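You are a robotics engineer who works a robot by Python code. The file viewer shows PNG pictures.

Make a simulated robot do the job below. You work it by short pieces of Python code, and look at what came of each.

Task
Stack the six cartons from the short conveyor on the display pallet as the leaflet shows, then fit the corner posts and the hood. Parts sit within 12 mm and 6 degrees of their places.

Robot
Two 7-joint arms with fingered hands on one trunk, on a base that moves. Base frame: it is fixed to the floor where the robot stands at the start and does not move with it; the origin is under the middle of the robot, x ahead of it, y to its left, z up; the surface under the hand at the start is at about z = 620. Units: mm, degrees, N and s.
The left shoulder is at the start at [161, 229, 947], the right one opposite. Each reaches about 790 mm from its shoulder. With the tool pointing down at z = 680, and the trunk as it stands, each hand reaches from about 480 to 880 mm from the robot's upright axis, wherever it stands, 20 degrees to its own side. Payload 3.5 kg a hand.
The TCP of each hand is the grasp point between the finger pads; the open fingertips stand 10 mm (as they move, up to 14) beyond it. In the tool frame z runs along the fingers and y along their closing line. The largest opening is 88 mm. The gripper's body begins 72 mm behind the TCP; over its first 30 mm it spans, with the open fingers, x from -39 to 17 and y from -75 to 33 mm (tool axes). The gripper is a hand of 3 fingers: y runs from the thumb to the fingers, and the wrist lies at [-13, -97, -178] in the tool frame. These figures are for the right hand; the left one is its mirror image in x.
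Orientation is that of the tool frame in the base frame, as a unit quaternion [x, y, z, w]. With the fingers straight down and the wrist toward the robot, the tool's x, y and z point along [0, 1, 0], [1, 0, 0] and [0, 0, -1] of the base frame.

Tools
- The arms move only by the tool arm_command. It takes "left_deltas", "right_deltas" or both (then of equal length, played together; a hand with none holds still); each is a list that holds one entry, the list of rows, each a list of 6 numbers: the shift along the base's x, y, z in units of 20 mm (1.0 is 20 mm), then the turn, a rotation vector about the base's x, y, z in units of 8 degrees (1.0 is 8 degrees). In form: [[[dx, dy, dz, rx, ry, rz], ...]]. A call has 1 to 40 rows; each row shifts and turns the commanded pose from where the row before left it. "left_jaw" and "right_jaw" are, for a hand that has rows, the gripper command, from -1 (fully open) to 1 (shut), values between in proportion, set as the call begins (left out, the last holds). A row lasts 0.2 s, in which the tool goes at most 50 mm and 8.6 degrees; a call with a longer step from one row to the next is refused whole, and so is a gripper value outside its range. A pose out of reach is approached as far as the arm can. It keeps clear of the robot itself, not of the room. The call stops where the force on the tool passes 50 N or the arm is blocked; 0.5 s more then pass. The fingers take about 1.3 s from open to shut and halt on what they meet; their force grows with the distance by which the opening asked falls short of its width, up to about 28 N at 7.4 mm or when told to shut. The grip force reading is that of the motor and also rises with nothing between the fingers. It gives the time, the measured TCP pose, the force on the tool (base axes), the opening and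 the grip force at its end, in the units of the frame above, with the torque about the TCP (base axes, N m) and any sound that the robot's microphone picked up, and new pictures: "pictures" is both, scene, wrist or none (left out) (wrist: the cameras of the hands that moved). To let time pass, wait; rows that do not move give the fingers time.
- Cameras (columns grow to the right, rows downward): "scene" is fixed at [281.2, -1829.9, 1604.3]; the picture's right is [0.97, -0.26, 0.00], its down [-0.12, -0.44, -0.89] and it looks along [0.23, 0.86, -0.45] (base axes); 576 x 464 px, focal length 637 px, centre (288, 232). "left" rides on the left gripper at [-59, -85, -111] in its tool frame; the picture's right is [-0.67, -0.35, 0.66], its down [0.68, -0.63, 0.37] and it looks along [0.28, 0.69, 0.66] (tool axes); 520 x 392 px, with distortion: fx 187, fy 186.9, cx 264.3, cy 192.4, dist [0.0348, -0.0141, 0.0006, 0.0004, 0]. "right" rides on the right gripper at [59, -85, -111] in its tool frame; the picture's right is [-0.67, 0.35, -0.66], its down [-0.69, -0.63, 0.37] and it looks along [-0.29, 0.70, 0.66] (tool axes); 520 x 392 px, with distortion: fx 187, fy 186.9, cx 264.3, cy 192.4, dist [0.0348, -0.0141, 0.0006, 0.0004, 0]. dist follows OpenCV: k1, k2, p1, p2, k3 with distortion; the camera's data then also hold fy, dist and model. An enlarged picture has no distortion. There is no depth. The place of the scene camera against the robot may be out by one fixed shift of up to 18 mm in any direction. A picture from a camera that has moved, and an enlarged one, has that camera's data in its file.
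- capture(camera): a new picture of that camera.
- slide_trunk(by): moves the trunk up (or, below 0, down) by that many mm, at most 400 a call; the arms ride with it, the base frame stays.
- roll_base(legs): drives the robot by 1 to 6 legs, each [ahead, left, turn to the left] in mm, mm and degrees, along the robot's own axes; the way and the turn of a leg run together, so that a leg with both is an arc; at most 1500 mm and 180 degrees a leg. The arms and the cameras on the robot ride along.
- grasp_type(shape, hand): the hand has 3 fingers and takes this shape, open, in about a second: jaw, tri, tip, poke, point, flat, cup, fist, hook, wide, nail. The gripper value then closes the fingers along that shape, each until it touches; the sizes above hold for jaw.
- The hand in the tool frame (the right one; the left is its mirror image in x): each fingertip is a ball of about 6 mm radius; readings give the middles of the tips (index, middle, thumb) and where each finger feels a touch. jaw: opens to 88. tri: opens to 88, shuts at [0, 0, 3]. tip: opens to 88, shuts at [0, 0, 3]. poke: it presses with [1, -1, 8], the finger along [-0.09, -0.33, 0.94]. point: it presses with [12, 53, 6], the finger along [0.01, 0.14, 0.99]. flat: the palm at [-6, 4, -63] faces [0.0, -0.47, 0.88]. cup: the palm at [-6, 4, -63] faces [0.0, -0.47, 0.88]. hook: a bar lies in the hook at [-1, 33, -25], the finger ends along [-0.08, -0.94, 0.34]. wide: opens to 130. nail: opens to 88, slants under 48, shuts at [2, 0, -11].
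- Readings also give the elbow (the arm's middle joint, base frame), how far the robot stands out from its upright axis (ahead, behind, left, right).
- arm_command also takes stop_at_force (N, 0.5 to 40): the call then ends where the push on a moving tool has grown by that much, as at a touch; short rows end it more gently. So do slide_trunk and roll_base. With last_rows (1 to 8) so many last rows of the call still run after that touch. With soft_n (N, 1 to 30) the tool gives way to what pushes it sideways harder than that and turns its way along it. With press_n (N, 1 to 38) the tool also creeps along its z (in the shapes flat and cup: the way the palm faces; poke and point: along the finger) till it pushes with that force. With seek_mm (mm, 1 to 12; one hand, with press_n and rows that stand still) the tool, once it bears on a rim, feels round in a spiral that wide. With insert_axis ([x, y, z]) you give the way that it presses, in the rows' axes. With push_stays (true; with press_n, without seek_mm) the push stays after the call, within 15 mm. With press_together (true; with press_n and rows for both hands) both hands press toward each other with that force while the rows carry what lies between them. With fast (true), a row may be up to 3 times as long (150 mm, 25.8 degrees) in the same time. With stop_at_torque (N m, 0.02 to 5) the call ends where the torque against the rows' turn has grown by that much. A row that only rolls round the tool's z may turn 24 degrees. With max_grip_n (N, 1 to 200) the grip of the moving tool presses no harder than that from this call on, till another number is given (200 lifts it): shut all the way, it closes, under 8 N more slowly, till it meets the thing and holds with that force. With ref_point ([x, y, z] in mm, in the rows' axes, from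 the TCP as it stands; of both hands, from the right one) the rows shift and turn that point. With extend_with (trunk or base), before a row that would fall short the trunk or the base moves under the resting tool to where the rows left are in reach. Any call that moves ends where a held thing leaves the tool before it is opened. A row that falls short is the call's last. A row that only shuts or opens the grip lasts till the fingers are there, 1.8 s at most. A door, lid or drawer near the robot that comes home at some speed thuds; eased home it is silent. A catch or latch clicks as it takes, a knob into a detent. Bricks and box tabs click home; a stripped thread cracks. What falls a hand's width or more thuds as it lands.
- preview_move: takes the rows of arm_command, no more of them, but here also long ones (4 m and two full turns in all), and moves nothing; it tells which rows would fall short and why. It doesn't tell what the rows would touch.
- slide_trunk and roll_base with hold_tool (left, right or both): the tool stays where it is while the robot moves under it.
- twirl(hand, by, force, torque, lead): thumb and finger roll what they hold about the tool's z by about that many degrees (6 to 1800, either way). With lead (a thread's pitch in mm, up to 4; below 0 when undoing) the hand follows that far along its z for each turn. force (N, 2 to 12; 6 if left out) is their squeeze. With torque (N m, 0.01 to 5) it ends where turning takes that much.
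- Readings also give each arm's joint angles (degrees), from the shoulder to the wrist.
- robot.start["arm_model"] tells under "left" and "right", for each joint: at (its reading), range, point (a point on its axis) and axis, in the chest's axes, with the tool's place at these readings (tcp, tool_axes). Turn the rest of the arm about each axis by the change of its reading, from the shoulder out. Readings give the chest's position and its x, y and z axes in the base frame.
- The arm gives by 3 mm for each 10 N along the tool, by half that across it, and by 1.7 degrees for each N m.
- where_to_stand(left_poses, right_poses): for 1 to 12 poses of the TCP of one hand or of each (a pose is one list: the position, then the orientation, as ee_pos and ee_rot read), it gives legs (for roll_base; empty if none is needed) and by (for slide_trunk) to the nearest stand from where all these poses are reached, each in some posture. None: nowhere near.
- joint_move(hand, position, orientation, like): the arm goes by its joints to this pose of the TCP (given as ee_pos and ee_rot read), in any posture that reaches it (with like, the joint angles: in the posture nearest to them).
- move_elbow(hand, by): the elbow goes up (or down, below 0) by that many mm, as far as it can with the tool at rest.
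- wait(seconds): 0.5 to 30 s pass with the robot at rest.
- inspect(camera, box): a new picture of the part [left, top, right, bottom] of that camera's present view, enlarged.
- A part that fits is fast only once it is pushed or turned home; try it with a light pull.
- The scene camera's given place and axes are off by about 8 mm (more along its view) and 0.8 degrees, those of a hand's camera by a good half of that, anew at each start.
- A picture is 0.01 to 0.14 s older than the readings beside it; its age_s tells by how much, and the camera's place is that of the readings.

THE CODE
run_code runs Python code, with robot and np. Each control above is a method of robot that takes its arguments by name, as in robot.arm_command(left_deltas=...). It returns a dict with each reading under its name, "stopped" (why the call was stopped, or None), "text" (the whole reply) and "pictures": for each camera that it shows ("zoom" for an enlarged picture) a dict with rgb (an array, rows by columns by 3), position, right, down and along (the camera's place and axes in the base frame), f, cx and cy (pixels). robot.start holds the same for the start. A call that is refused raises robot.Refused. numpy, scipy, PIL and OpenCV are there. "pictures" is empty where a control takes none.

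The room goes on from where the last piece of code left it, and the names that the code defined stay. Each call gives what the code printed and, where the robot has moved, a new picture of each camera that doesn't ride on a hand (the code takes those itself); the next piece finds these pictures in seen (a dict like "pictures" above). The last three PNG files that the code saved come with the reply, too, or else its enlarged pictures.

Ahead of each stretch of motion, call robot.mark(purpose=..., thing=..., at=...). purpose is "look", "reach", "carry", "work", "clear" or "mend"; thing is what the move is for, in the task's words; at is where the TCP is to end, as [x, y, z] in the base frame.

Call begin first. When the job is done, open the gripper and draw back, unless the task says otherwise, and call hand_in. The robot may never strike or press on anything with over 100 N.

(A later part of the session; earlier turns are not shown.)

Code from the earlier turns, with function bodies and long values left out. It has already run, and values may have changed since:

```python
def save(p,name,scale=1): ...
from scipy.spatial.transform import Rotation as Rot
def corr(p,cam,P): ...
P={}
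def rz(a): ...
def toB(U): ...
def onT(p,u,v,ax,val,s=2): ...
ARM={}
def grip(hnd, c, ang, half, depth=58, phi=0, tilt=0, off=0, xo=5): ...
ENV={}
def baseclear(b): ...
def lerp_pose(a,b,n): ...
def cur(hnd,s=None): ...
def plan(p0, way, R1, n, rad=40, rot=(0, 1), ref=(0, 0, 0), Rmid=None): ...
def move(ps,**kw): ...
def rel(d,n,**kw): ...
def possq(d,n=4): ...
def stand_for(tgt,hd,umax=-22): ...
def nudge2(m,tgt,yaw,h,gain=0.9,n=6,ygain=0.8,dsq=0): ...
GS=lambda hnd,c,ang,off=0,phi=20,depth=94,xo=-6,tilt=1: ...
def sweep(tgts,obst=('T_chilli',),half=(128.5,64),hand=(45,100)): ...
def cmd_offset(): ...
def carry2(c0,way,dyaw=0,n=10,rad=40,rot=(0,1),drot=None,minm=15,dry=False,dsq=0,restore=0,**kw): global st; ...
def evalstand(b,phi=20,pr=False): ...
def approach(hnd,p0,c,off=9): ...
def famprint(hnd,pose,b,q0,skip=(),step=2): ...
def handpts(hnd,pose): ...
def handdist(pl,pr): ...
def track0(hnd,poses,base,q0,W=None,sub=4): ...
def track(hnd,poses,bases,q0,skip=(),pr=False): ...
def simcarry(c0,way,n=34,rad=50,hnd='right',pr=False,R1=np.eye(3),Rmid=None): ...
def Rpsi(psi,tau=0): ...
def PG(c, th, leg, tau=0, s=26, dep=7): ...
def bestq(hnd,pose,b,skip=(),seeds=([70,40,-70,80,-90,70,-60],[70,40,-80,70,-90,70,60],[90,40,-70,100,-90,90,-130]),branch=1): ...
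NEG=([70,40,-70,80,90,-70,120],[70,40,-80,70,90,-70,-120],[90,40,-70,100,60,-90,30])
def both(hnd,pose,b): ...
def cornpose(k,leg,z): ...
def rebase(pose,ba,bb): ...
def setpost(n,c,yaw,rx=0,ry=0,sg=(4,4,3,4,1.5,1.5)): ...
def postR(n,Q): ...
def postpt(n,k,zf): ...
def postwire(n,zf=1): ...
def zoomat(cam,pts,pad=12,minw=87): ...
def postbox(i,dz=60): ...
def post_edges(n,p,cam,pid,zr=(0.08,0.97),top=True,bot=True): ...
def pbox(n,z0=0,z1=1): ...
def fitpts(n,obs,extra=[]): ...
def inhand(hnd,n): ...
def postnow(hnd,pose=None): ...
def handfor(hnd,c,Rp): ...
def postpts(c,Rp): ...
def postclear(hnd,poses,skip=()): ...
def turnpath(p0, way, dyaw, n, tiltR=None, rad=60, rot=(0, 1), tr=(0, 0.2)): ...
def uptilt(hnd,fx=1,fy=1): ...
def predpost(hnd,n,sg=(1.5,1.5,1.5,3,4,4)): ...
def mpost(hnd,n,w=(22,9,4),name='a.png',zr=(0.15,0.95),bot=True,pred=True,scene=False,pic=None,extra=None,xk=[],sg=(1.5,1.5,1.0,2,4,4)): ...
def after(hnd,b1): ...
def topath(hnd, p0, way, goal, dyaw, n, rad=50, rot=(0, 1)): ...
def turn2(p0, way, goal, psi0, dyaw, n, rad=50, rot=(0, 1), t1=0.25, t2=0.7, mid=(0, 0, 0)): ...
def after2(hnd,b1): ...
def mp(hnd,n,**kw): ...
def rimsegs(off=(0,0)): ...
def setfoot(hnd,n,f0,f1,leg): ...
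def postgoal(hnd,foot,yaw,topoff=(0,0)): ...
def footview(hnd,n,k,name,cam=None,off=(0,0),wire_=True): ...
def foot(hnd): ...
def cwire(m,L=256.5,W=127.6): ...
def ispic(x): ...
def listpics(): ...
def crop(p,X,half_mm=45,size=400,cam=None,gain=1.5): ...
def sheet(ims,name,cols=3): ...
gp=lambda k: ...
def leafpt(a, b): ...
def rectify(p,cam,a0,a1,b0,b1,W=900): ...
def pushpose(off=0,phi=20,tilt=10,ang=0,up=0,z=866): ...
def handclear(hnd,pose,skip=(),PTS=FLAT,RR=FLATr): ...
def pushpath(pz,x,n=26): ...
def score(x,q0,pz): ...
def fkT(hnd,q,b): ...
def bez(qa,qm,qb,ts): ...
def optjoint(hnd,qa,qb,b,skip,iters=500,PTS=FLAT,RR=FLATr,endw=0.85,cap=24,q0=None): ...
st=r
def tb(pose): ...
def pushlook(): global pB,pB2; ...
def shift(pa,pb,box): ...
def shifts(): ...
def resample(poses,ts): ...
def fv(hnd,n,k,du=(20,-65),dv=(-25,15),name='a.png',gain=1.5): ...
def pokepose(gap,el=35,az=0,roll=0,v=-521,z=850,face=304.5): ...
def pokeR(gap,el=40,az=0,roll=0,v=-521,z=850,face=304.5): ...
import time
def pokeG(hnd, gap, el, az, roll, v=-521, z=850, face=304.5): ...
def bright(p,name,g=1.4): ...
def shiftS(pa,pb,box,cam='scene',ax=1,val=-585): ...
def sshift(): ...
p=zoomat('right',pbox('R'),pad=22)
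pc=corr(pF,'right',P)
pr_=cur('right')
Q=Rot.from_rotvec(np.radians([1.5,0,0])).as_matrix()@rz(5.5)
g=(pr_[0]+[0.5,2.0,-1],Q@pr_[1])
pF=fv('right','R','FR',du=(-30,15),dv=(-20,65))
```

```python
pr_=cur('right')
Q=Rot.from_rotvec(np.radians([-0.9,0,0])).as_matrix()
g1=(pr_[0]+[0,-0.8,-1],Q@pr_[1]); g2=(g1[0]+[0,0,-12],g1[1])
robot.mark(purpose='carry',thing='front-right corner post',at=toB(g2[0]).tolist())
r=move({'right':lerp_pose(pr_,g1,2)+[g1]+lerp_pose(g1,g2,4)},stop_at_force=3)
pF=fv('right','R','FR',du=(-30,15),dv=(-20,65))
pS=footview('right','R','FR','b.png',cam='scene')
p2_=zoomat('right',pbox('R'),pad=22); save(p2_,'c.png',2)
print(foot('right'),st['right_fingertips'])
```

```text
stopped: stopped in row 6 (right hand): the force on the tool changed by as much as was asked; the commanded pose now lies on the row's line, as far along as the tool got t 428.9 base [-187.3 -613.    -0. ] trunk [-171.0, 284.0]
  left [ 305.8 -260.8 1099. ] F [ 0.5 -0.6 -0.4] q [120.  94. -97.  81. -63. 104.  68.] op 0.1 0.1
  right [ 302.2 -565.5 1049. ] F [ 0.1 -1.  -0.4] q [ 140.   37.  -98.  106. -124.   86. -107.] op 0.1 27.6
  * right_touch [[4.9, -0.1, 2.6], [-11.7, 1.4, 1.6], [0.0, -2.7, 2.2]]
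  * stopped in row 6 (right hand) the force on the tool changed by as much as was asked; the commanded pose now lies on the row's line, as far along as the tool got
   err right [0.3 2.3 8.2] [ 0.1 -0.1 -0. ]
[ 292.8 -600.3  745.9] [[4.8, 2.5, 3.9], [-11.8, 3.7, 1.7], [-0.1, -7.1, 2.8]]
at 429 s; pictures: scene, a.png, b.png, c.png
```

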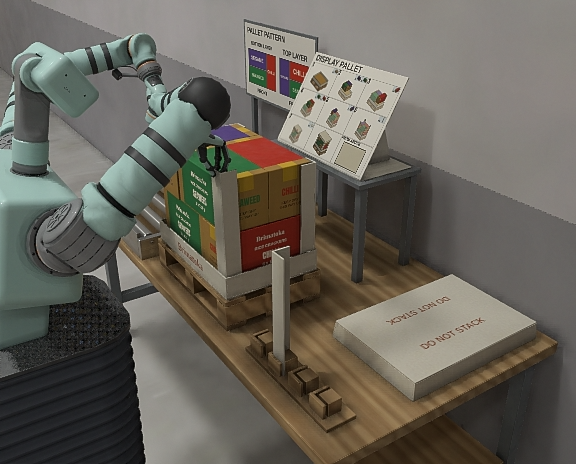

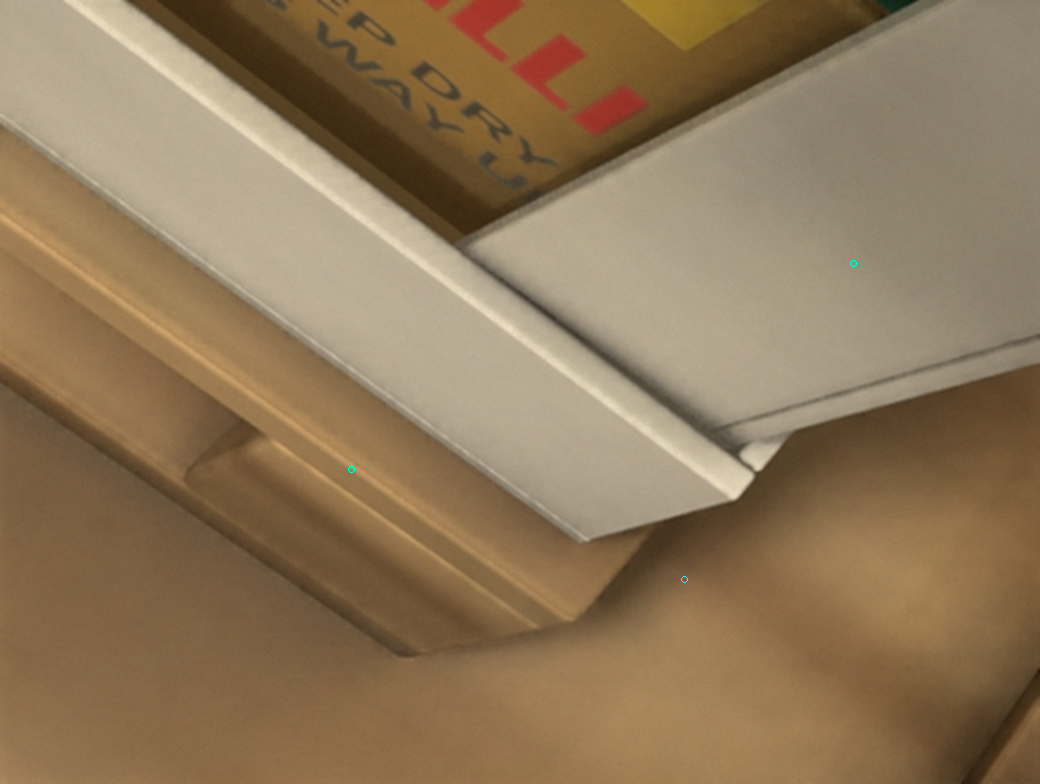

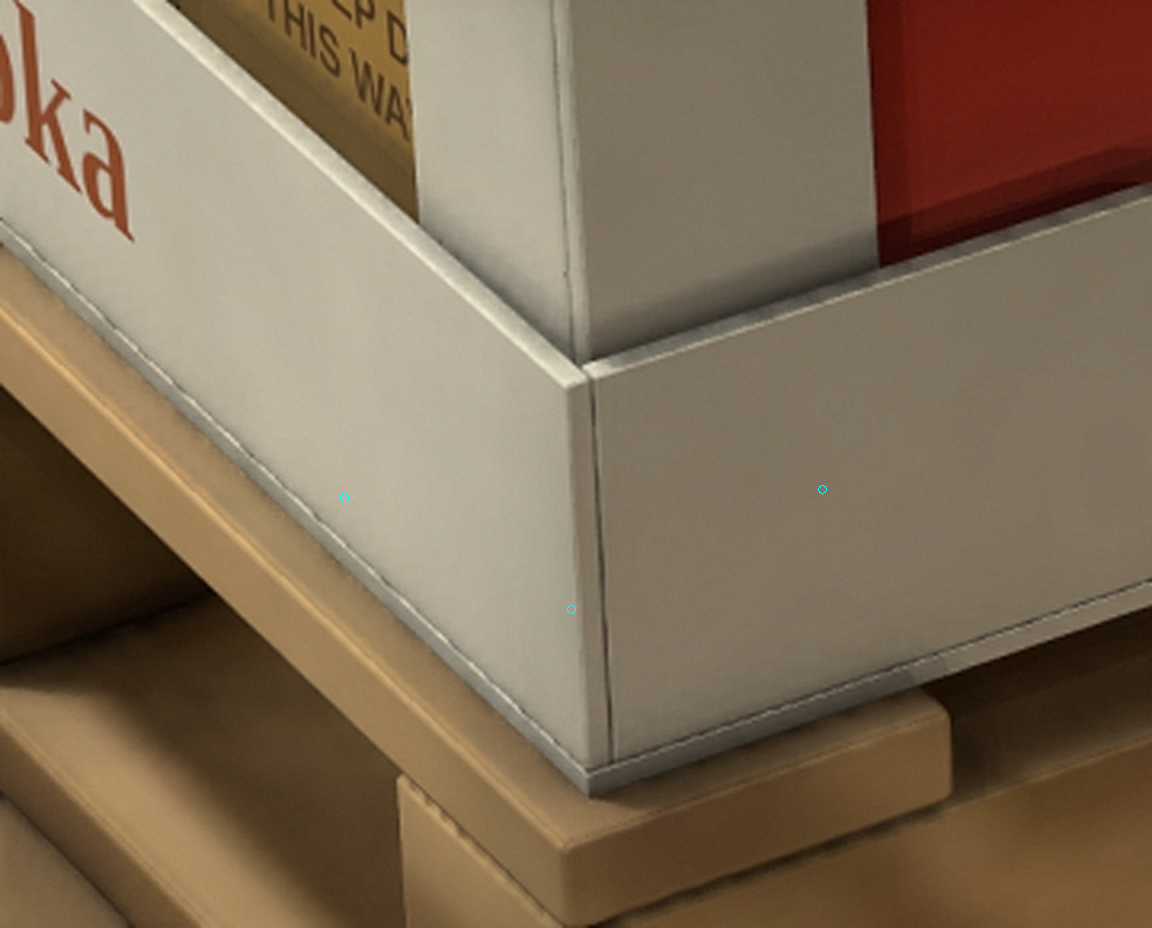

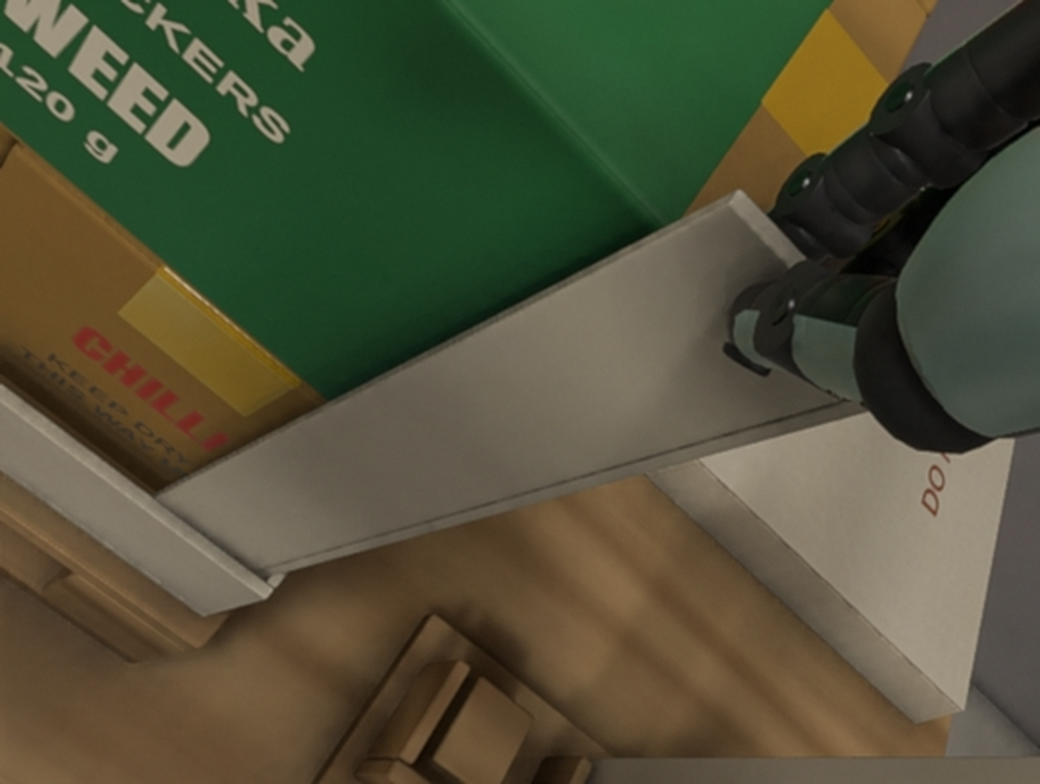

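```python
pr_=cur('right')
Q=Rot.from_rotvec(np.radians([-0.7,0.6,0])).as_matrix()@rz(-1.3)
g1=(pr_[0]+[0,-1,2.5],Q@pr_[1])
robot.mark(purpose='carry',thing='front-right corner post',at=toB(g1[0]+[0,0,-11]).tolist())
r=move({'right':lerp_pose(pr_,g1,3)})
pF=fv('right','R','FR',du=(-30,15),dv=(-20,65))
pS=footview('right','R','FR','b.png',cam='scene')
print(foot('right'),st['right_fingertips'])
```

```text
stopped: None t 429.9 base [-187.3 -613.    -0. ] trunk [-171.0, 284.0]
  left [ 305.7 -260.7 1099.1] F [-0.3  0.2 -0.7] q [120.  94. -97.  81. -63. 104.  68.] op 0.1 0.0
  right [ 302.  -567.  1051.9] F [-0.3 -0.1 -0.6] q [ 141.   36.  -98.  105. -122.   87. -108.] op 0.1 28.1
  * right_touch [[5.9, 0.7, 2.8], [-11.6, 0.9, 1.6], [0.4, -3.4, 1.7]]
   err right [-0.2 -0.5  0.4] [-0.2  0.1  0.2]
[ 288.3 -606.4  749.5] [[4.8, 2.5, 3.9], [-11.8, 3.7, 1.7], [-0.1, -7.1, 2.8]]
at 430 s; pictures: scene, a.png, b.png
```

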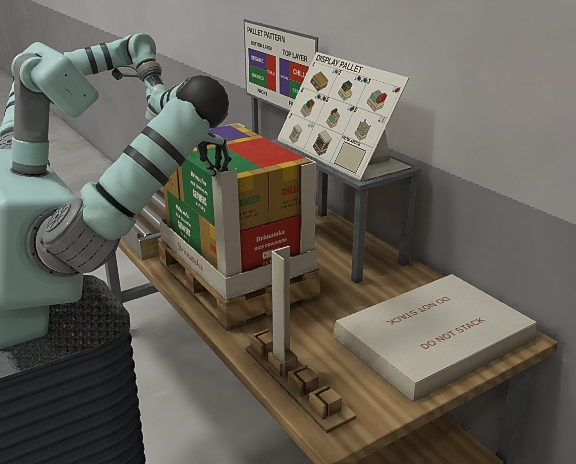

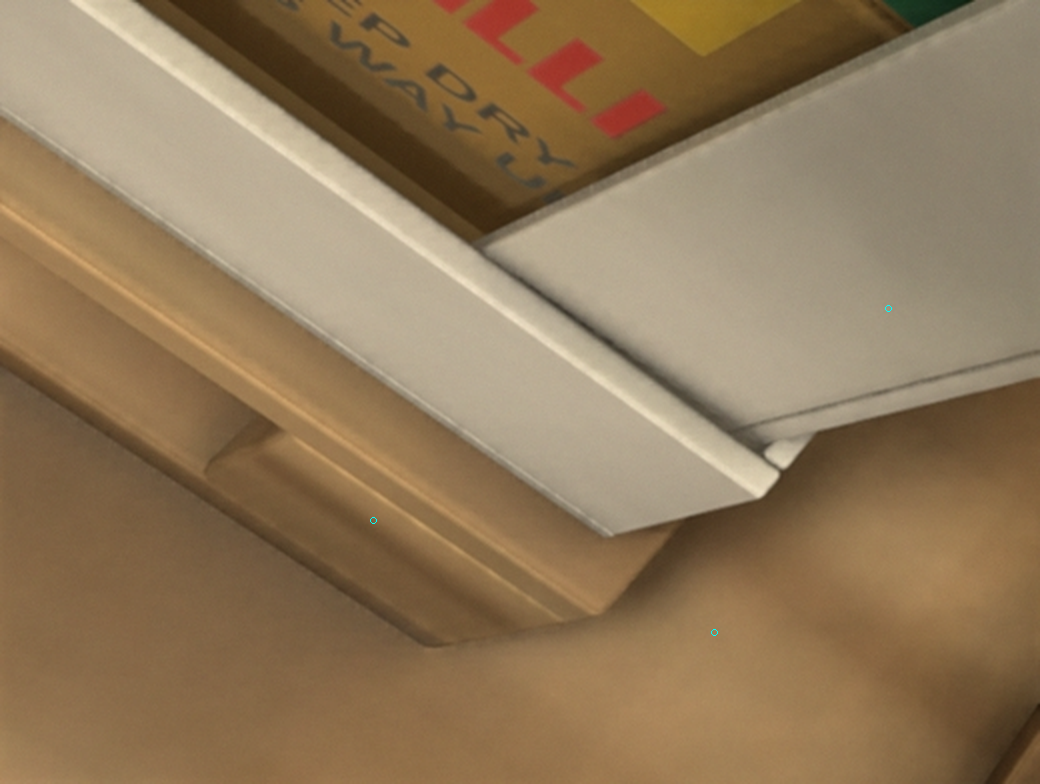

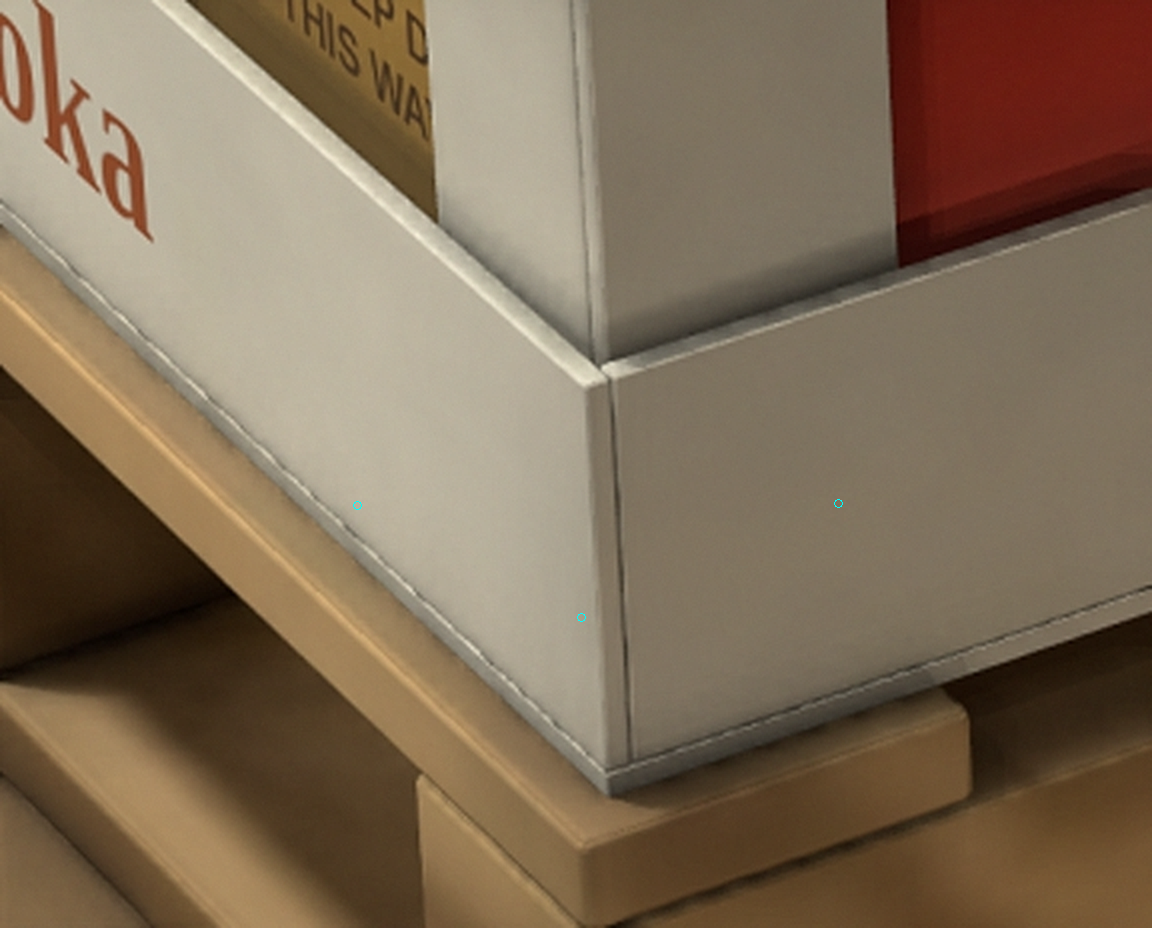

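```python
pr_=cur('right')
g1=(pr_[0]+[0.6,0,0],rz(-2.0)@pr_[1])
r=move({'right':lerp_pose(pr_,g1,2)})
pF=fv('right','R','FR',du=(-30,15),dv=(-20,65))
pS=footview('right','R','FR','b.png',cam='scene')
print(foot('right'),st['right_fingertips'])
```

```text
stopped: None t 430.7 base [-187.3 -613.    -0. ] trunk [-171.0, 284.0]
  left [ 305.7 -260.7 1099.1] F [ 0.3 -0.3  0.8] q [120.  94. -97.  81. -63. 104.  68.] op 0.1 0.0
  right [ 302.  -567.  1052.3] F [-0.5  0.4 -2.4] q [ 141.   36.  -98.  104. -122.   88. -107.] op 0.1 28.0
  * right_touch [[5.3, 1.4, 3.3], [-10.8, 0.5, 2.3], [0.7, -2.7, 1.9]]
   err right [-0.6  0.1  0.4] [ 0.3  0.2 -0.1]
[ 285.7 -604.1  749.7] [[4.8, 2.5, 3.9], [-11.8, 3.7, 1.7], [-0.1, -7.1, 2.8]]
at 431 s; pictures: scene, a.png, b.png
```

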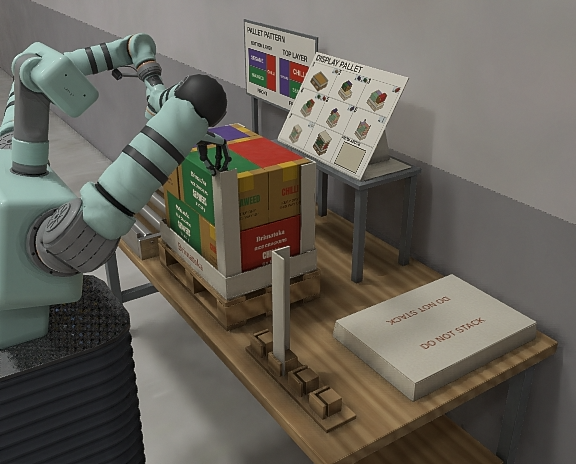

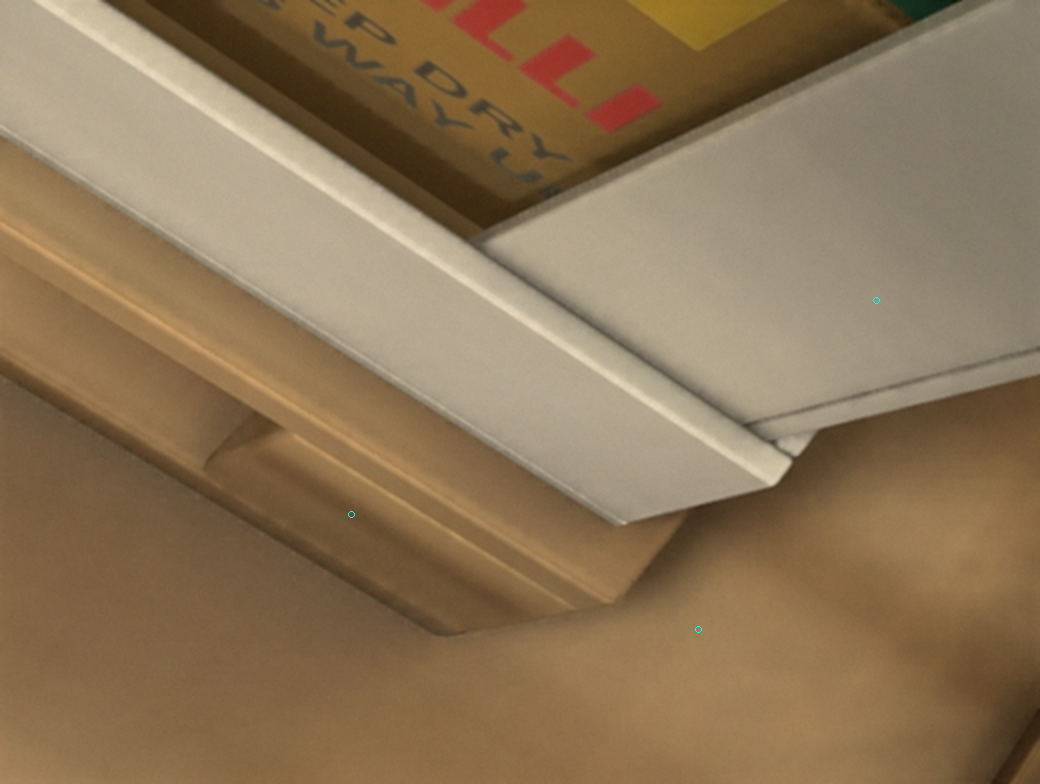

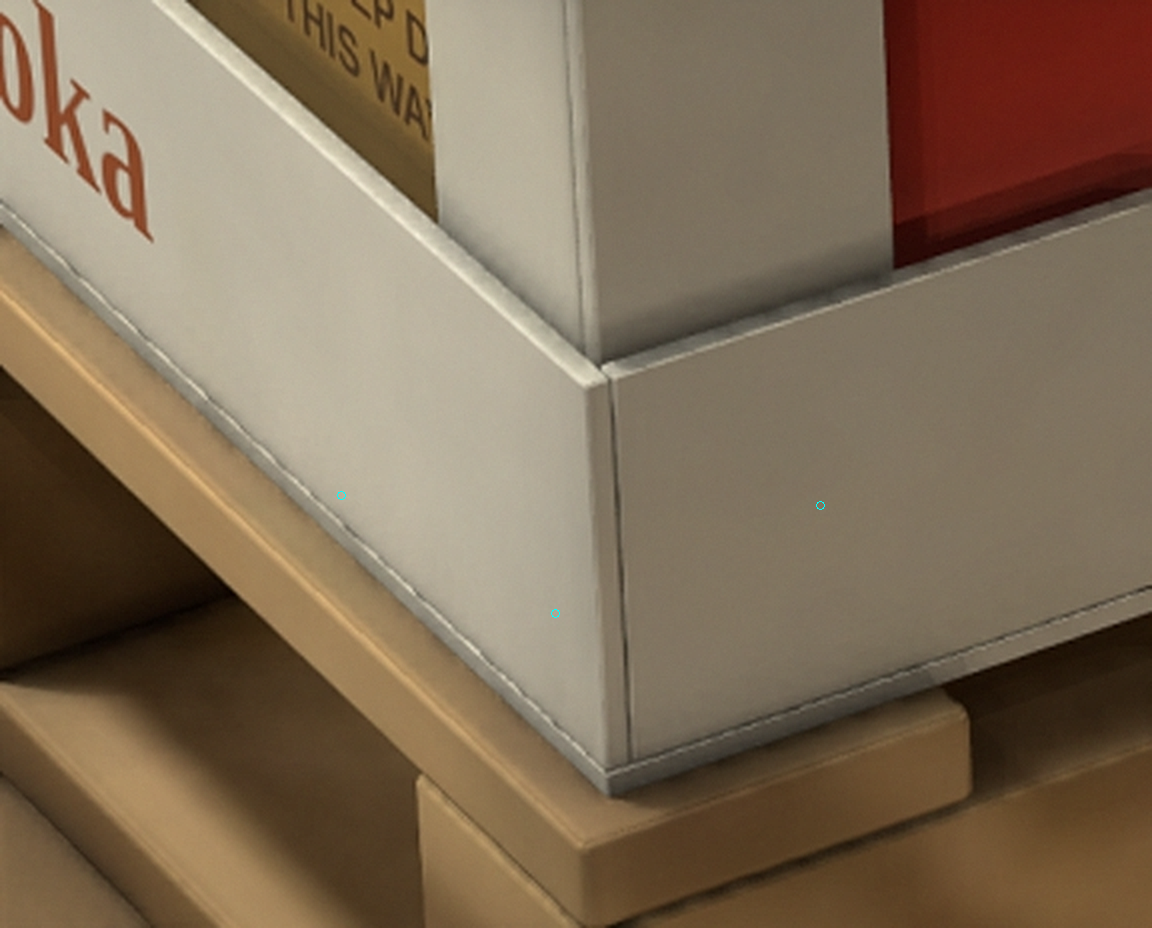

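```python
r=rel({'right':(0,0,-12)},4,stop_at_force=3)
print(foot('right'))
pF=fv('right','R','FR',du=(-30,15),dv=(-20,65))
p2_=zoomat('right',pbox('R'),pad=22); save(p2_,'c.png',2)
```

```text
stopped: None t 431.8 base [-187.3 -613.    -0. ] trunk [-171.0, 284.0]
  left [ 305.7 -260.8 1099.1] F [ 0.1 -0.6  0.2] q [120.  94. -97.  81. -63. 104.  68.] op 0.1 0.1
  right [ 302.2 -566.7 1040.3] F [ 1.1  0.6 -0.3] q [ 140.   35.  -99.  105. -123.   88. -106.] op 0.1 28.3
  * right_touch [[5.2, 1.0, 3.4], [-11.1, 0.8, 2.3], [-0.4, -3.1, 1.9]]
[ 285.9 -603.9  737.7]
at 432 s; pictures: scene, a.png, c.png
```

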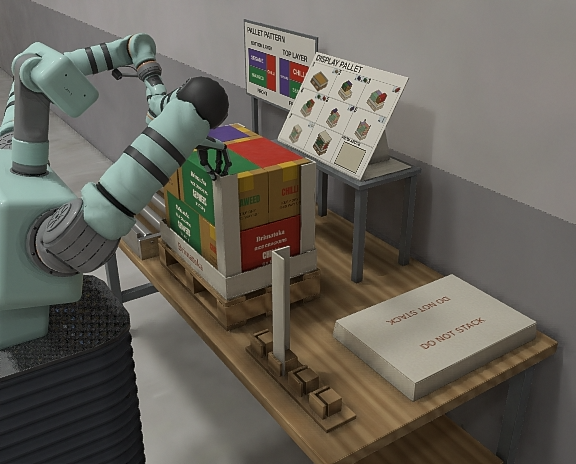

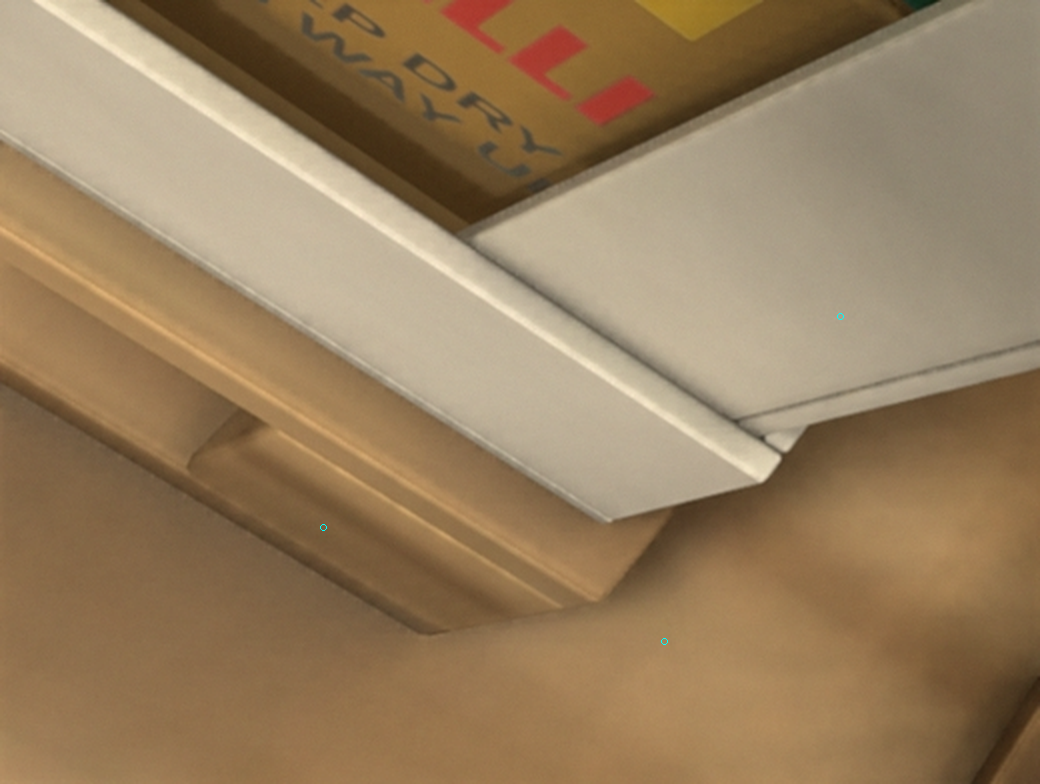

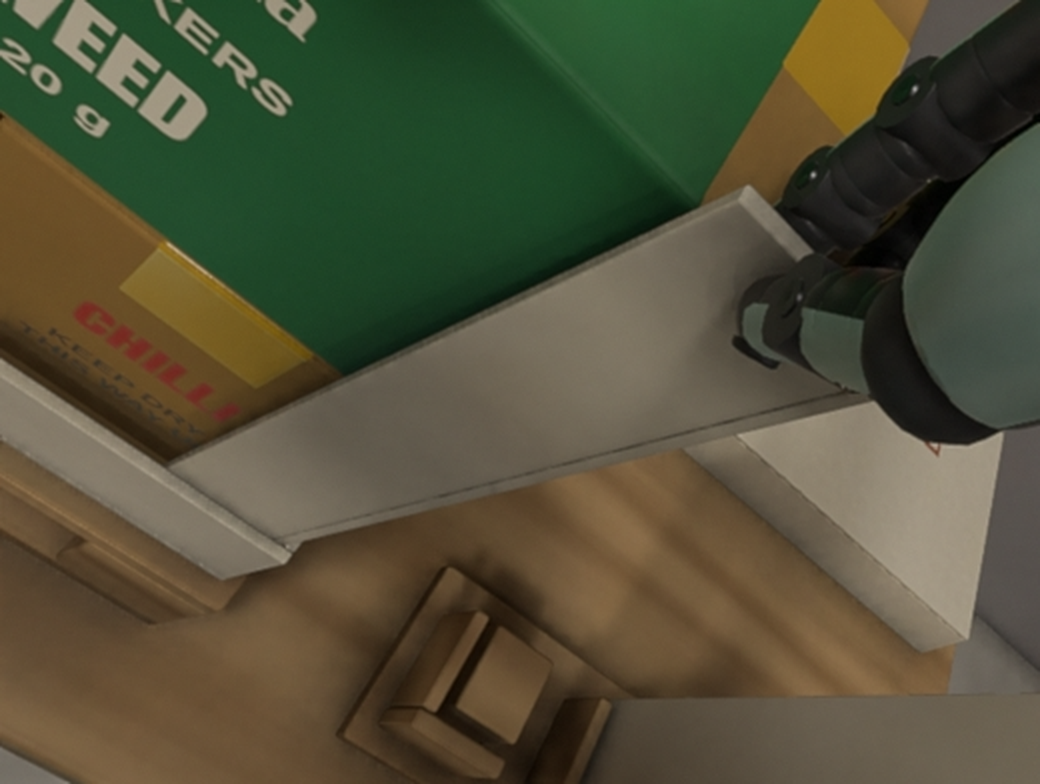

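```python
pr_=cur('right')
robot.mark(purpose='clear',thing='front-right corner post',at=toB(pr_[0]+[0,0,50]).tolist())
ps=[pr_]*4+plan(pr_,[pr_[0]+[0,0,50]],pr_[1],5)
r=move({'right':ps},right_jaw=0.6)
p=zoomat('right',[np.array([290,-600,1029.]),np.array([350,-600,1029.]),np.array([290,-530,1029.]),np.array([300,-590,900.])],pad=15); save(p,'a.png',2)
p=zoomat('scene',[np.array([290,-600,1029.]),np.array([590,-600,1029.]),np.array([290,-600,740.]),np.array([590,-190,1029.])],pad=5); save(p,'b.png',2)
ENV['pFR']=(np.array([300.,-591,718]),np.array([346.,-545,1029]))
```

```text
stopped: None t 435.0 base [-187.3 -613.    -0. ] trunk [-171.0, 284.0]
  left [ 305.5 -260.9 1099.1] F [-1.   0.  -0.1] q [120.  94. -97.  81. -63. 104.  68.] op 0.1 0.1
  right [ 302.3 -568.5 1089.6] F [-0.2  0.6 -0.5] q [ 145.   37.  -97.  101. -118.   90. -113.] op 18.5 0.0
   err right [ 0.1 -1.8 -0.7] [ 0.  0. -0.]
at 435 s; pictures: scene, a.png, b.png
```

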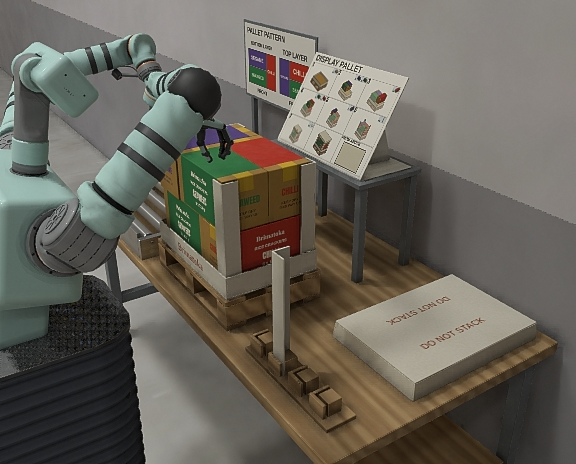

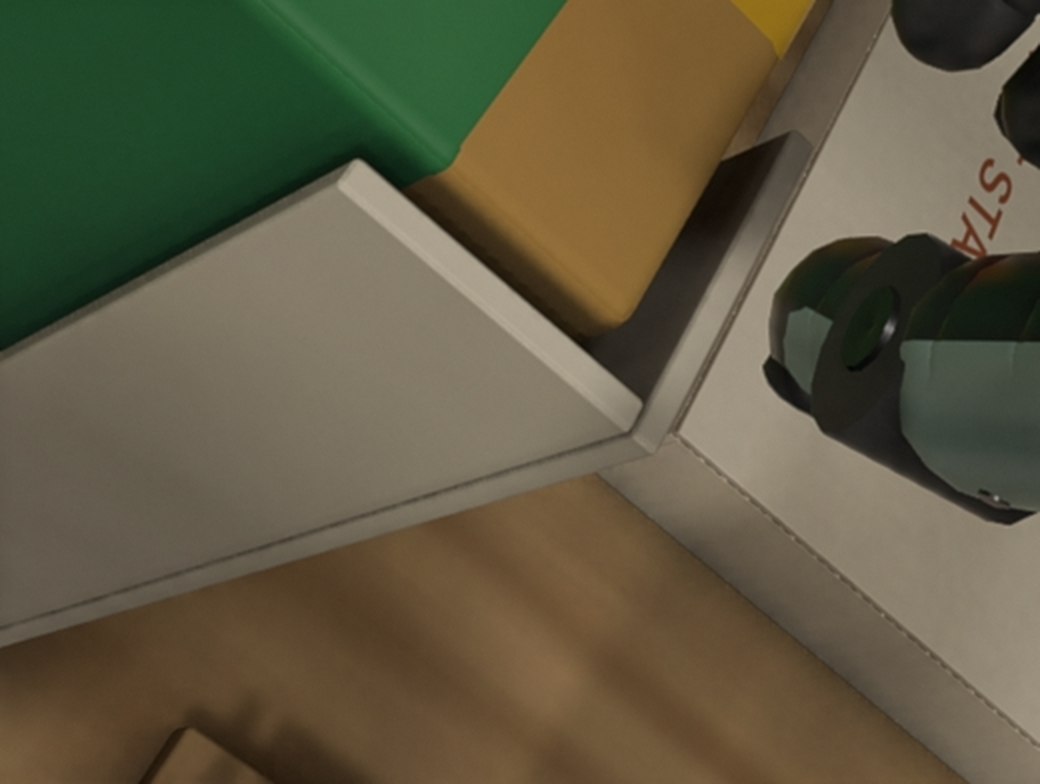

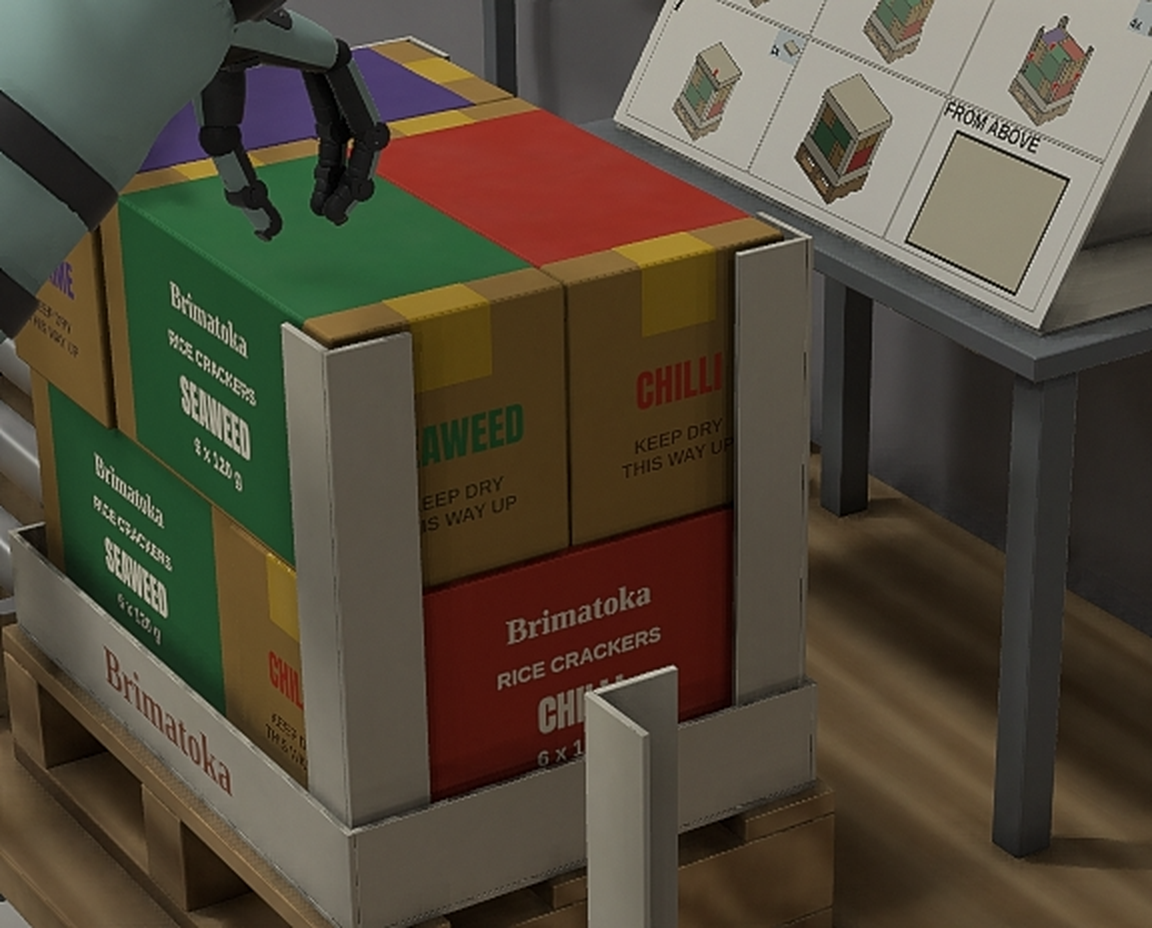

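```python
print(NEG); print(ARM['left']['lo'],ARM['left']['hi'])
HC=np.array([719.4,-916.7,669.]); HT=np.array([438.5,-386.8,1032.])
GH=lambda hnd,c,ang,phi,off=0,depth=34,xo=-15,tilt=2: grip(hnd,c,ang,143.5,depth=depth,phi=phi,tilt=tilt,off=off,xo=xo)
ENV.pop('post1_',None); post1_box=ENV.pop('post1'); hood_box=ENV.pop('hood')
ENV['pFL']=(np.array([300.,-229,718]),np.array([346.,-183,1029]))
for phi in (20,45,60):
    print('phi',phi)
    for b in [(-25,-917,0,0),(-25,-900,0,50),(-25,-860,0,0)]:
        print('  pick',b,[both(h_,GH(h_,HC,90,phi),b) for h_ in ('left','right')])
print([ (b,baseclear(b)) for b in [(-25,-900,0),(-25,-800,45),(-60,-800,45),(-40,-800,60),(-25,-900,22)]])
```

```text
([70, 40, -70, 80, 90, -70, 120], [70, 40, -80, 70, 90, -70, -120], [90, 40, -70, 100, 60, -90, 30])
[ -66.  -23. -147.    2. -164. -164. -172.] [170. 147. 147. 144. 164. 164. 172.]
phi 20
  pick (-25, -917, 0, 0) [((-10, [133, 42, -145, 71, 1, 30, -117], (-10, 'T_seaweed')), (31, [75, 8, 20, 71, 63, -121, 134], (43, 'pallet'))), ((66, [101, 55, -81, 72, -90, 54, -76], (144, 'table')), (41, [105, 55, -88, 72, 123, -49, 130], (144, 'table')))]
  pick (-25, -900, 0, 50) [((3, [115, 31, -143, 52, 5, 35, -121], (3, 'pFR')), (27, [72, 9, 12, 52, 57, -97, 120], (27, 'pFR'))), ((51, [81, 40, -55, 53, -108, 65, -93], (144, 'table')), (51, [83, 42, -61, 53, 111, -61, 121], (144, 'table')))]
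  pick (-25, -860, 0, 0) [((-27, [134, 34, -146, 69, 4, 28, -112], (-27, 'pFR')), (2, [77, 5, 14, 69, 59, -115, 137], (2, 'pallet'))), ((69, [95, 60, -73, 71, -90, 58, -85], (144, 'table')), (45, [94, 60, -70, 71, 119, -60, 127], (144, 'table')))]
phi 45
  pick (-25, -917, 0, 0) [((-64, [56, 27, -10, 92, -162, 76, -96], (-64, 'pallet')), (-4, [55, 12, 5, 92, 56, -87, 117], (-4, 'table'))), ((27, [85, 61, -71, 93, -137, 34, -40], (97, 'table')), (44, [55, 21, -4, 92, 59, -80, 123], (71, 'table')))]
  pick (-25, -900, 0, 50) [((-46, [52, 19, -11, 76, -159, 63, -101], (-46, 'pallet')), (25, [53, 2, 12, 76, 46, -75, 99], (31, 'pallet'))), ((37, [78, 53, -76, 78, -127, 21, -47], (97, 'table')), (53, [55, 36, -28, 77, 65, -51, 119], (97, 'table')))]
  pick (-25, -860, 0, 0) [((-71, [69, 41, -41, 91, -153, 58, -62], (-71, 'B_chilli')), (3, [60, -7, 17, 90, 40, -91, 108], (3, 'table'))), ((40, [84, 68, -73, 93, -124, 26, -48], (97, 'table')), (52, [53, 29, -1, 92, 67, -79, 119], (61, 'table')))]
phi 60
  pick (-25, -917, 0, 0) [((-27, [46, 20, -6, 96, -163, 58, -102], (-27, 'pallet')), (-26, [49, -6, 20, 96, 46, -74, 85], (-26, 'table'))), ((5, [53, 41, -29, 96, -159, 43, -69], (56, 'table')), (48, [48, 29, -15, 96, 47, -51, 118], (56, 'table')))]
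  pick (-25, -900, 0, 50) [((6, [44, 9, -1, 79, -158, 48, -116], (10, 'pallet')), (26, [44, 3, 7, 79, 46, -52, 82], (33, 'pallet'))), ((18, [46, 31, -24, 79, -146, 33, -90], (56, 'table')), (55, [47, 32, -26, 79, 50, -32, 109], (56, 'table')))]
  pick (-25, -860, 0, 0) [(None, (-23, [50, -9, 13, 94, 37, -68, 90], (-23, 'table'))), ((18, [48, 47, -24, 96, -146, 39, -79], (56, 'table')), (49, [45, 38, -13, 95, 57, -47, 112], (56, 'table')))]
[((-25, -900, 0), (69, 95)), ((-25, -800, 45), (205, 69)), ((-60, -800, 45), (231, 104)), ((-40, -800, 60), (217, 91)), ((-25, -900, 22), (66, 72))]
at 435 s; pictures: none, as the robot has not moved
```

```python
t0=time.time(); res=[]
for b3 in [(-25,-980,0),(-25,-1040,0),(-40,-1000,10),(-40,-1080,10),(-40,-1100,20),(-20,-1180,20),(0,-1250,30),(-25,-1000,-10)]:
    bc=baseclear(b3)
    for L in (0,60):
        for phi in (10,30,50):
            b=(*b3,L); l=bestq('left',GH('left',HC,90,phi),b); r_=bestq('right',GH('right',HC,90,phi),b)
            if l and r_: res.append((min(l[0],r_[0]),b,bc,phi,l[0],l[1].astype(int).tolist(),l[2][:2],r_[0],r_[1].astype(int).tolist()))
res.sort(key=lambda x:-x[0])
for x in res[:22]: print(x)
print(time.time()-t0)
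```

```text
(33, (-25, -1040, 0, 0), (69, 95), 10, 33, [114, 56, -114, 50, -47, 66, -114], (33, 'T_seaweed'), 44, [104, 30, -70, 46, -101, 73, -80])
(31, (-40, -1080, 10, 0), (80, 101), 30, 31, [81, 37, -26, 54, -130, 80, -115], (31, 'pallet'), 49, [106, 54, -92, 83, -115, 38, -32])
(29, (-25, -1040, 0, 60), (69, 95), 30, 29, [60, 36, -14, 57, -135, 75, -115], (31, 'pFR'), 52, [94, 29, -91, 54, -94, 32, -61])
(19, (-40, -1000, 10, 60), (66, 98), 30, 19, [88, 22, -62, 21, -87, 56, -122], (50, 'pFR'), 58, [88, 52, -89, 70, -99, 28, -55])
(19, (-25, -1000, -10, 60), (73, 83), 50, 19, [33, 29, 10, 83, -145, 61, -119], (24, 'pallet'), 26, [85, 20, -82, 53, -138, 19, -38])
(13, (-25, -980, 0, 60), (69, 95), 30, 13, [60, 27, -8, 61, -150, 79, -112], (13, 'pallet'), 58, [89, 38, -84, 60, -97, 35, -67])
(13, (-25, -1000, -10, 60), (73, 83), 30, 13, [46, 35, 5, 73, -151, 85, -114], (16, 'pallet'), 26, [103, 9, -118, 28, -34, 33, -102])
(12, (-25, -980, 0, 0), (69, 95), 10, 12, [124, 47, -135, 54, -23, 57, -114], (20, 'T_seaweed'), 51, [109, 40, -88, 53, -78, 64, -83])
(12, (-25, -980, 0, 60), (69, 95), 50, 14, [46, 19, 1, 74, -150, 60, -119], (23, 'pallet'), 12, [62, 33, -47, 73, -152, 36, -61])
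(12, (-25, -1040, 0, 0), (69, 95), 30, 12, [61, 38, 0, 78, -152, 96, -114], (13, 'pallet'), 52, [106, 43, -87, 76, -112, 41, -44])
(10, (-40, -1000, 10, 0), (66, 98), 30, 10, [126, 37, -137, 60, 2, 30, -130], (13, 'pFR'), 53, [105, 65, -94, 89, -107, 33, -41])
(7, (-40, -1000, 10, 60), (66, 98), 50, 25, [63, 19, -19, 51, -131, 47, -121], (25, 'pallet'), 7, [56, 44, -45, 80, -157, 36, -49])
(5, (-25, -1040, 0, 60), (69, 95), 50, 27, [45, 29, -2, 71, -137, 57, -123], (36, 'pallet'), 5, [71, 28, -60, 68, -159, 34, -41])
(4, (-40, -1000, 10, 0), (66, 98), 50, 6, [63, 16, -3, 76, -158, 72, -118], (22, 'pallet'), 4, [63, 57, -45, 99, -160, 49, -42])
(3, (-25, -1000, -10, 0), (73, 83), 30, 3, [50, 37, 15, 90, -161, 105, -115], (12, 'pallet'), 52, [108, 29, -85, 61, -100, 43, -62])
(1, (-25, -1040, 0, 0), (69, 95), 50, 12, [47, 34, 4, 90, -147, 72, -114], (12, 'pallet'), 1, [88, 43, -72, 89, -163, 45, -25])
(-2, (-25, -980, 0, 0), (69, 95), 30, -2, [132, 53, -146, 81, 22, 17, -144], (-2, 'T_seaweed'), 55, [102, 51, -85, 81, -109, 41, -51])
(-3, (-25, -980, 0, 0), (69, 95), 50, -3, [49, 24, 3, 93, -159, 76, -112], (-3, 'table'), 7, [77, 49, -59, 93, -157, 45, -40])
(-6, (-25, -1000, -10, 0), (73, 83), 50, -6, [36, 35, 14, 101, -150, 74, -110], (-6, 'pallet'), 12, [92, 32, -73, 78, -152, 38, -36])
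18.275632619857788
at 435 s; pictures: none, as the robot has not moved
```

```python
t0=time.time(); res=[]
SL=([90,40,-60,70,-110,80,-130],[60,40,-20,80,-130,80,-140]); SR=([100,40,-85,70,-100,60,-100],[90,30,-60,70,-110,70,-110])
for b3 in [(-10,-800,45),(-10,-700,45),(-10,-600,45),(-10,-800,60),(-10,-700,60),(-10,-600,60),(-10,-700,75),(-10,-900,60),(-10,-500,30),(-10,-650,30)]:
    bc=baseclear(b3)
    for L in (200,330):
        for phi in (10,30):
            b=(*b3,L); l=bestq('left',GH('left',HT+[0,0,30],180,phi),b,seeds=SL); r_=bestq('right',GH('right',HT+[0,0,30],180,phi),b,seeds=SR)
            if l and r_: res.append((min(l[0],r_[0]),b,bc,phi,l[0],l[1].astype(int).tolist(),l[2][:2],r_[0],r_[1].astype(int).tolist(),r_[2][:2]))
res.sort(key=lambda x:-x[0])
for x in res[:22]: print(x)
print(time.time()-t0)
```

```text
(25, (-10, -700, 60, 200), (241, 61), 30, 33, [129, 21, -90, 106, -131, 86, 28], (125, 'T_seaweed'), 25, [59, 76, -30, 75, -97, 106, -147], (115, 'pBR'))
(24, (-10, -700, 75, 330), (193, 77), 10, 27, [102, 4, -89, 82, -121, 62, 12], (149, 'T_seaweed'), 24, [53, 84, -59, 66, -85, 99, -148], (141, 'leaf4'))
(23, (-10, -700, 75, 200), (193, 77), 10, 34, [117, 11, -73, 87, -119, 81, 5], (149, 'T_seaweed'), 23, [59, 96, -43, 73, -94, 120, -149], (122, 'pFR'))
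(22, (-10, -600, 60, 200), (292, 61), 10, 37, [120, 17, -74, 105, -125, 89, 29], (149, 'T_seaweed'), 22, [83, 91, -69, 79, -88, 116, -150], (119, 'pFR'))
(21, (-10, -600, 60, 330), (292, 61), 10, 33, [113, 10, -97, 101, -127, 62, 47], (149, 'T_seaweed'), 21, [62, 77, -66, 71, -88, 101, -151], (141, 'leaf4'))
(20, (-10, -800, 60, 200), (191, 61), 30, 38, [132, 29, -104, 102, -120, 65, 24], (125, 'T_seaweed'), 20, [83, 63, -57, 51, -90, 101, -152], (124, 'T_chilli'))
(20, (-10, -600, 60, 200), (292, 61), 30, 20, [133, 8, -83, 105, -133, 97, 33], (125, 'T_seaweed'), 22, [31, 92, -12, 88, -83, 102, -150], (110, 'pFR'))
(20, (-10, -700, 75, 330), (193, 77), 30, 20, [112, -3, -98, 87, -140, 69, 30], (125, 'T_seaweed'), 21, [13, 78, -8, 78, -91, 89, -151], (124, 'T_chilli'))
(19, (-10, -600, 45, 200), (336, 54), 30, 29, [133, 20, -89, 115, -130, 99, 43], (125, 'T_seaweed'), 19, [73, 72, -48, 76, -89, 105, -153], (123, 'pBR'))
(19, (-10, -700, 60, 200), (241, 61), 10, 42, [122, 30, -85, 102, -113, 74, 21], (149, 'T_seaweed'), 19, [93, 71, -75, 58, -93, 119, -153], (141, 'leaf4'))
(18, (-10, -700, 75, 200), (193, 77), 30, 24, [122, 5, -78, 94, -140, 91, 11], (125, 'T_seaweed'), 18, [122, 113, -123, 87, -60, 84, -154], (124, 'T_chilli'))
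(17, (-10, -700, 45, 200), (266, 54), 30, 25, [141, 32, -107, 119, -121, 74, 46], (125, 'T_seaweed'), 17, [87, 55, -60, 55, -89, 103, -155], (124, 'T_chilli'))
(17, (-10, -700, 60, 330), (241, 61), 30, 28, [123, 5, -113, 99, -133, 61, 53], (125, 'T_seaweed'), 17, [54, 66, -49, 63, -86, 88, -155], (124, 'T_chilli'))
(16, (-10, -600, 60, 330), (292, 61), 30, 20, [119, -3, -100, 99, -140, 81, 49], (125, 'T_seaweed'), 16, [28, 74, -22, 80, -93, 94, -156], (124, 'T_chilli'))
(15, (-10, -600, 45, 200), (336, 54), 10, 27, [109, 29, -68, 117, -137, 107, 31], (149, 'T_seaweed'), 15, [101, 63, -86, 60, -86, 117, -157], (141, 'pFR'))
(14, (-10, -700, 60, 330), (241, 61), 10, 43, [108, 20, -100, 97, -121, 56, 33], (149, 'T_seaweed'), 14, [75, 56, -74, 42, -91, 107, -158], (141, 'leaf4'))
(10, (-10, -600, 45, 330), (336, 54), 30, 28, [125, 5, -110, 108, -134, 77, 64], (125, 'T_seaweed'), 10, [62, 59, -57, 62, -87, 93, -162], (124, 'T_chilli'))
(9, (-10, -600, 45, 330), (336, 54), 10, 31, [120, 20, -109, 113, -127, 56, 68], (149, 'T_seaweed'), 9, [81, 49, -82, 45, -88, 108, -163], (141, 'leaf4'))
(8, (-10, -500, 30, 200), (433, 54), 30, 19, [145, 14, -92, 113, -114, 98, 58], (125, 'T_seaweed'), 8, [80, 61, -52, 70, -94, 114, -164], (110, 'pFR'))
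(4, (-10, -500, 30, 200), (433, 54), 10, 22, [114, 25, -69, 122, -139, 118, 49], (149, 'T_seaweed'), 4, [104, 53, -89, 56, -87, 122, -168], (127, 'pFR'))
(2, (-10, -650, 30, 200), (302, 54), 30, 14, [154, 34, -117, 130, -111, 71, 62], (125, 'T_seaweed'), 2, [98, 34, -71, 34, -86, 110, -170], (124, 'T_chilli'))
(0, (-10, -800, 60, 330), (191, 61), 30, 29, [113, 17, -113, 93, -135, 56, 38], (125, 'T_seaweed'), 0, [74, 42, -62, 19, -87, 98, -172], (124, 'T_chilli'))
10.538689374923706
at 435 s; pictures: none, as the robot has not moved
```

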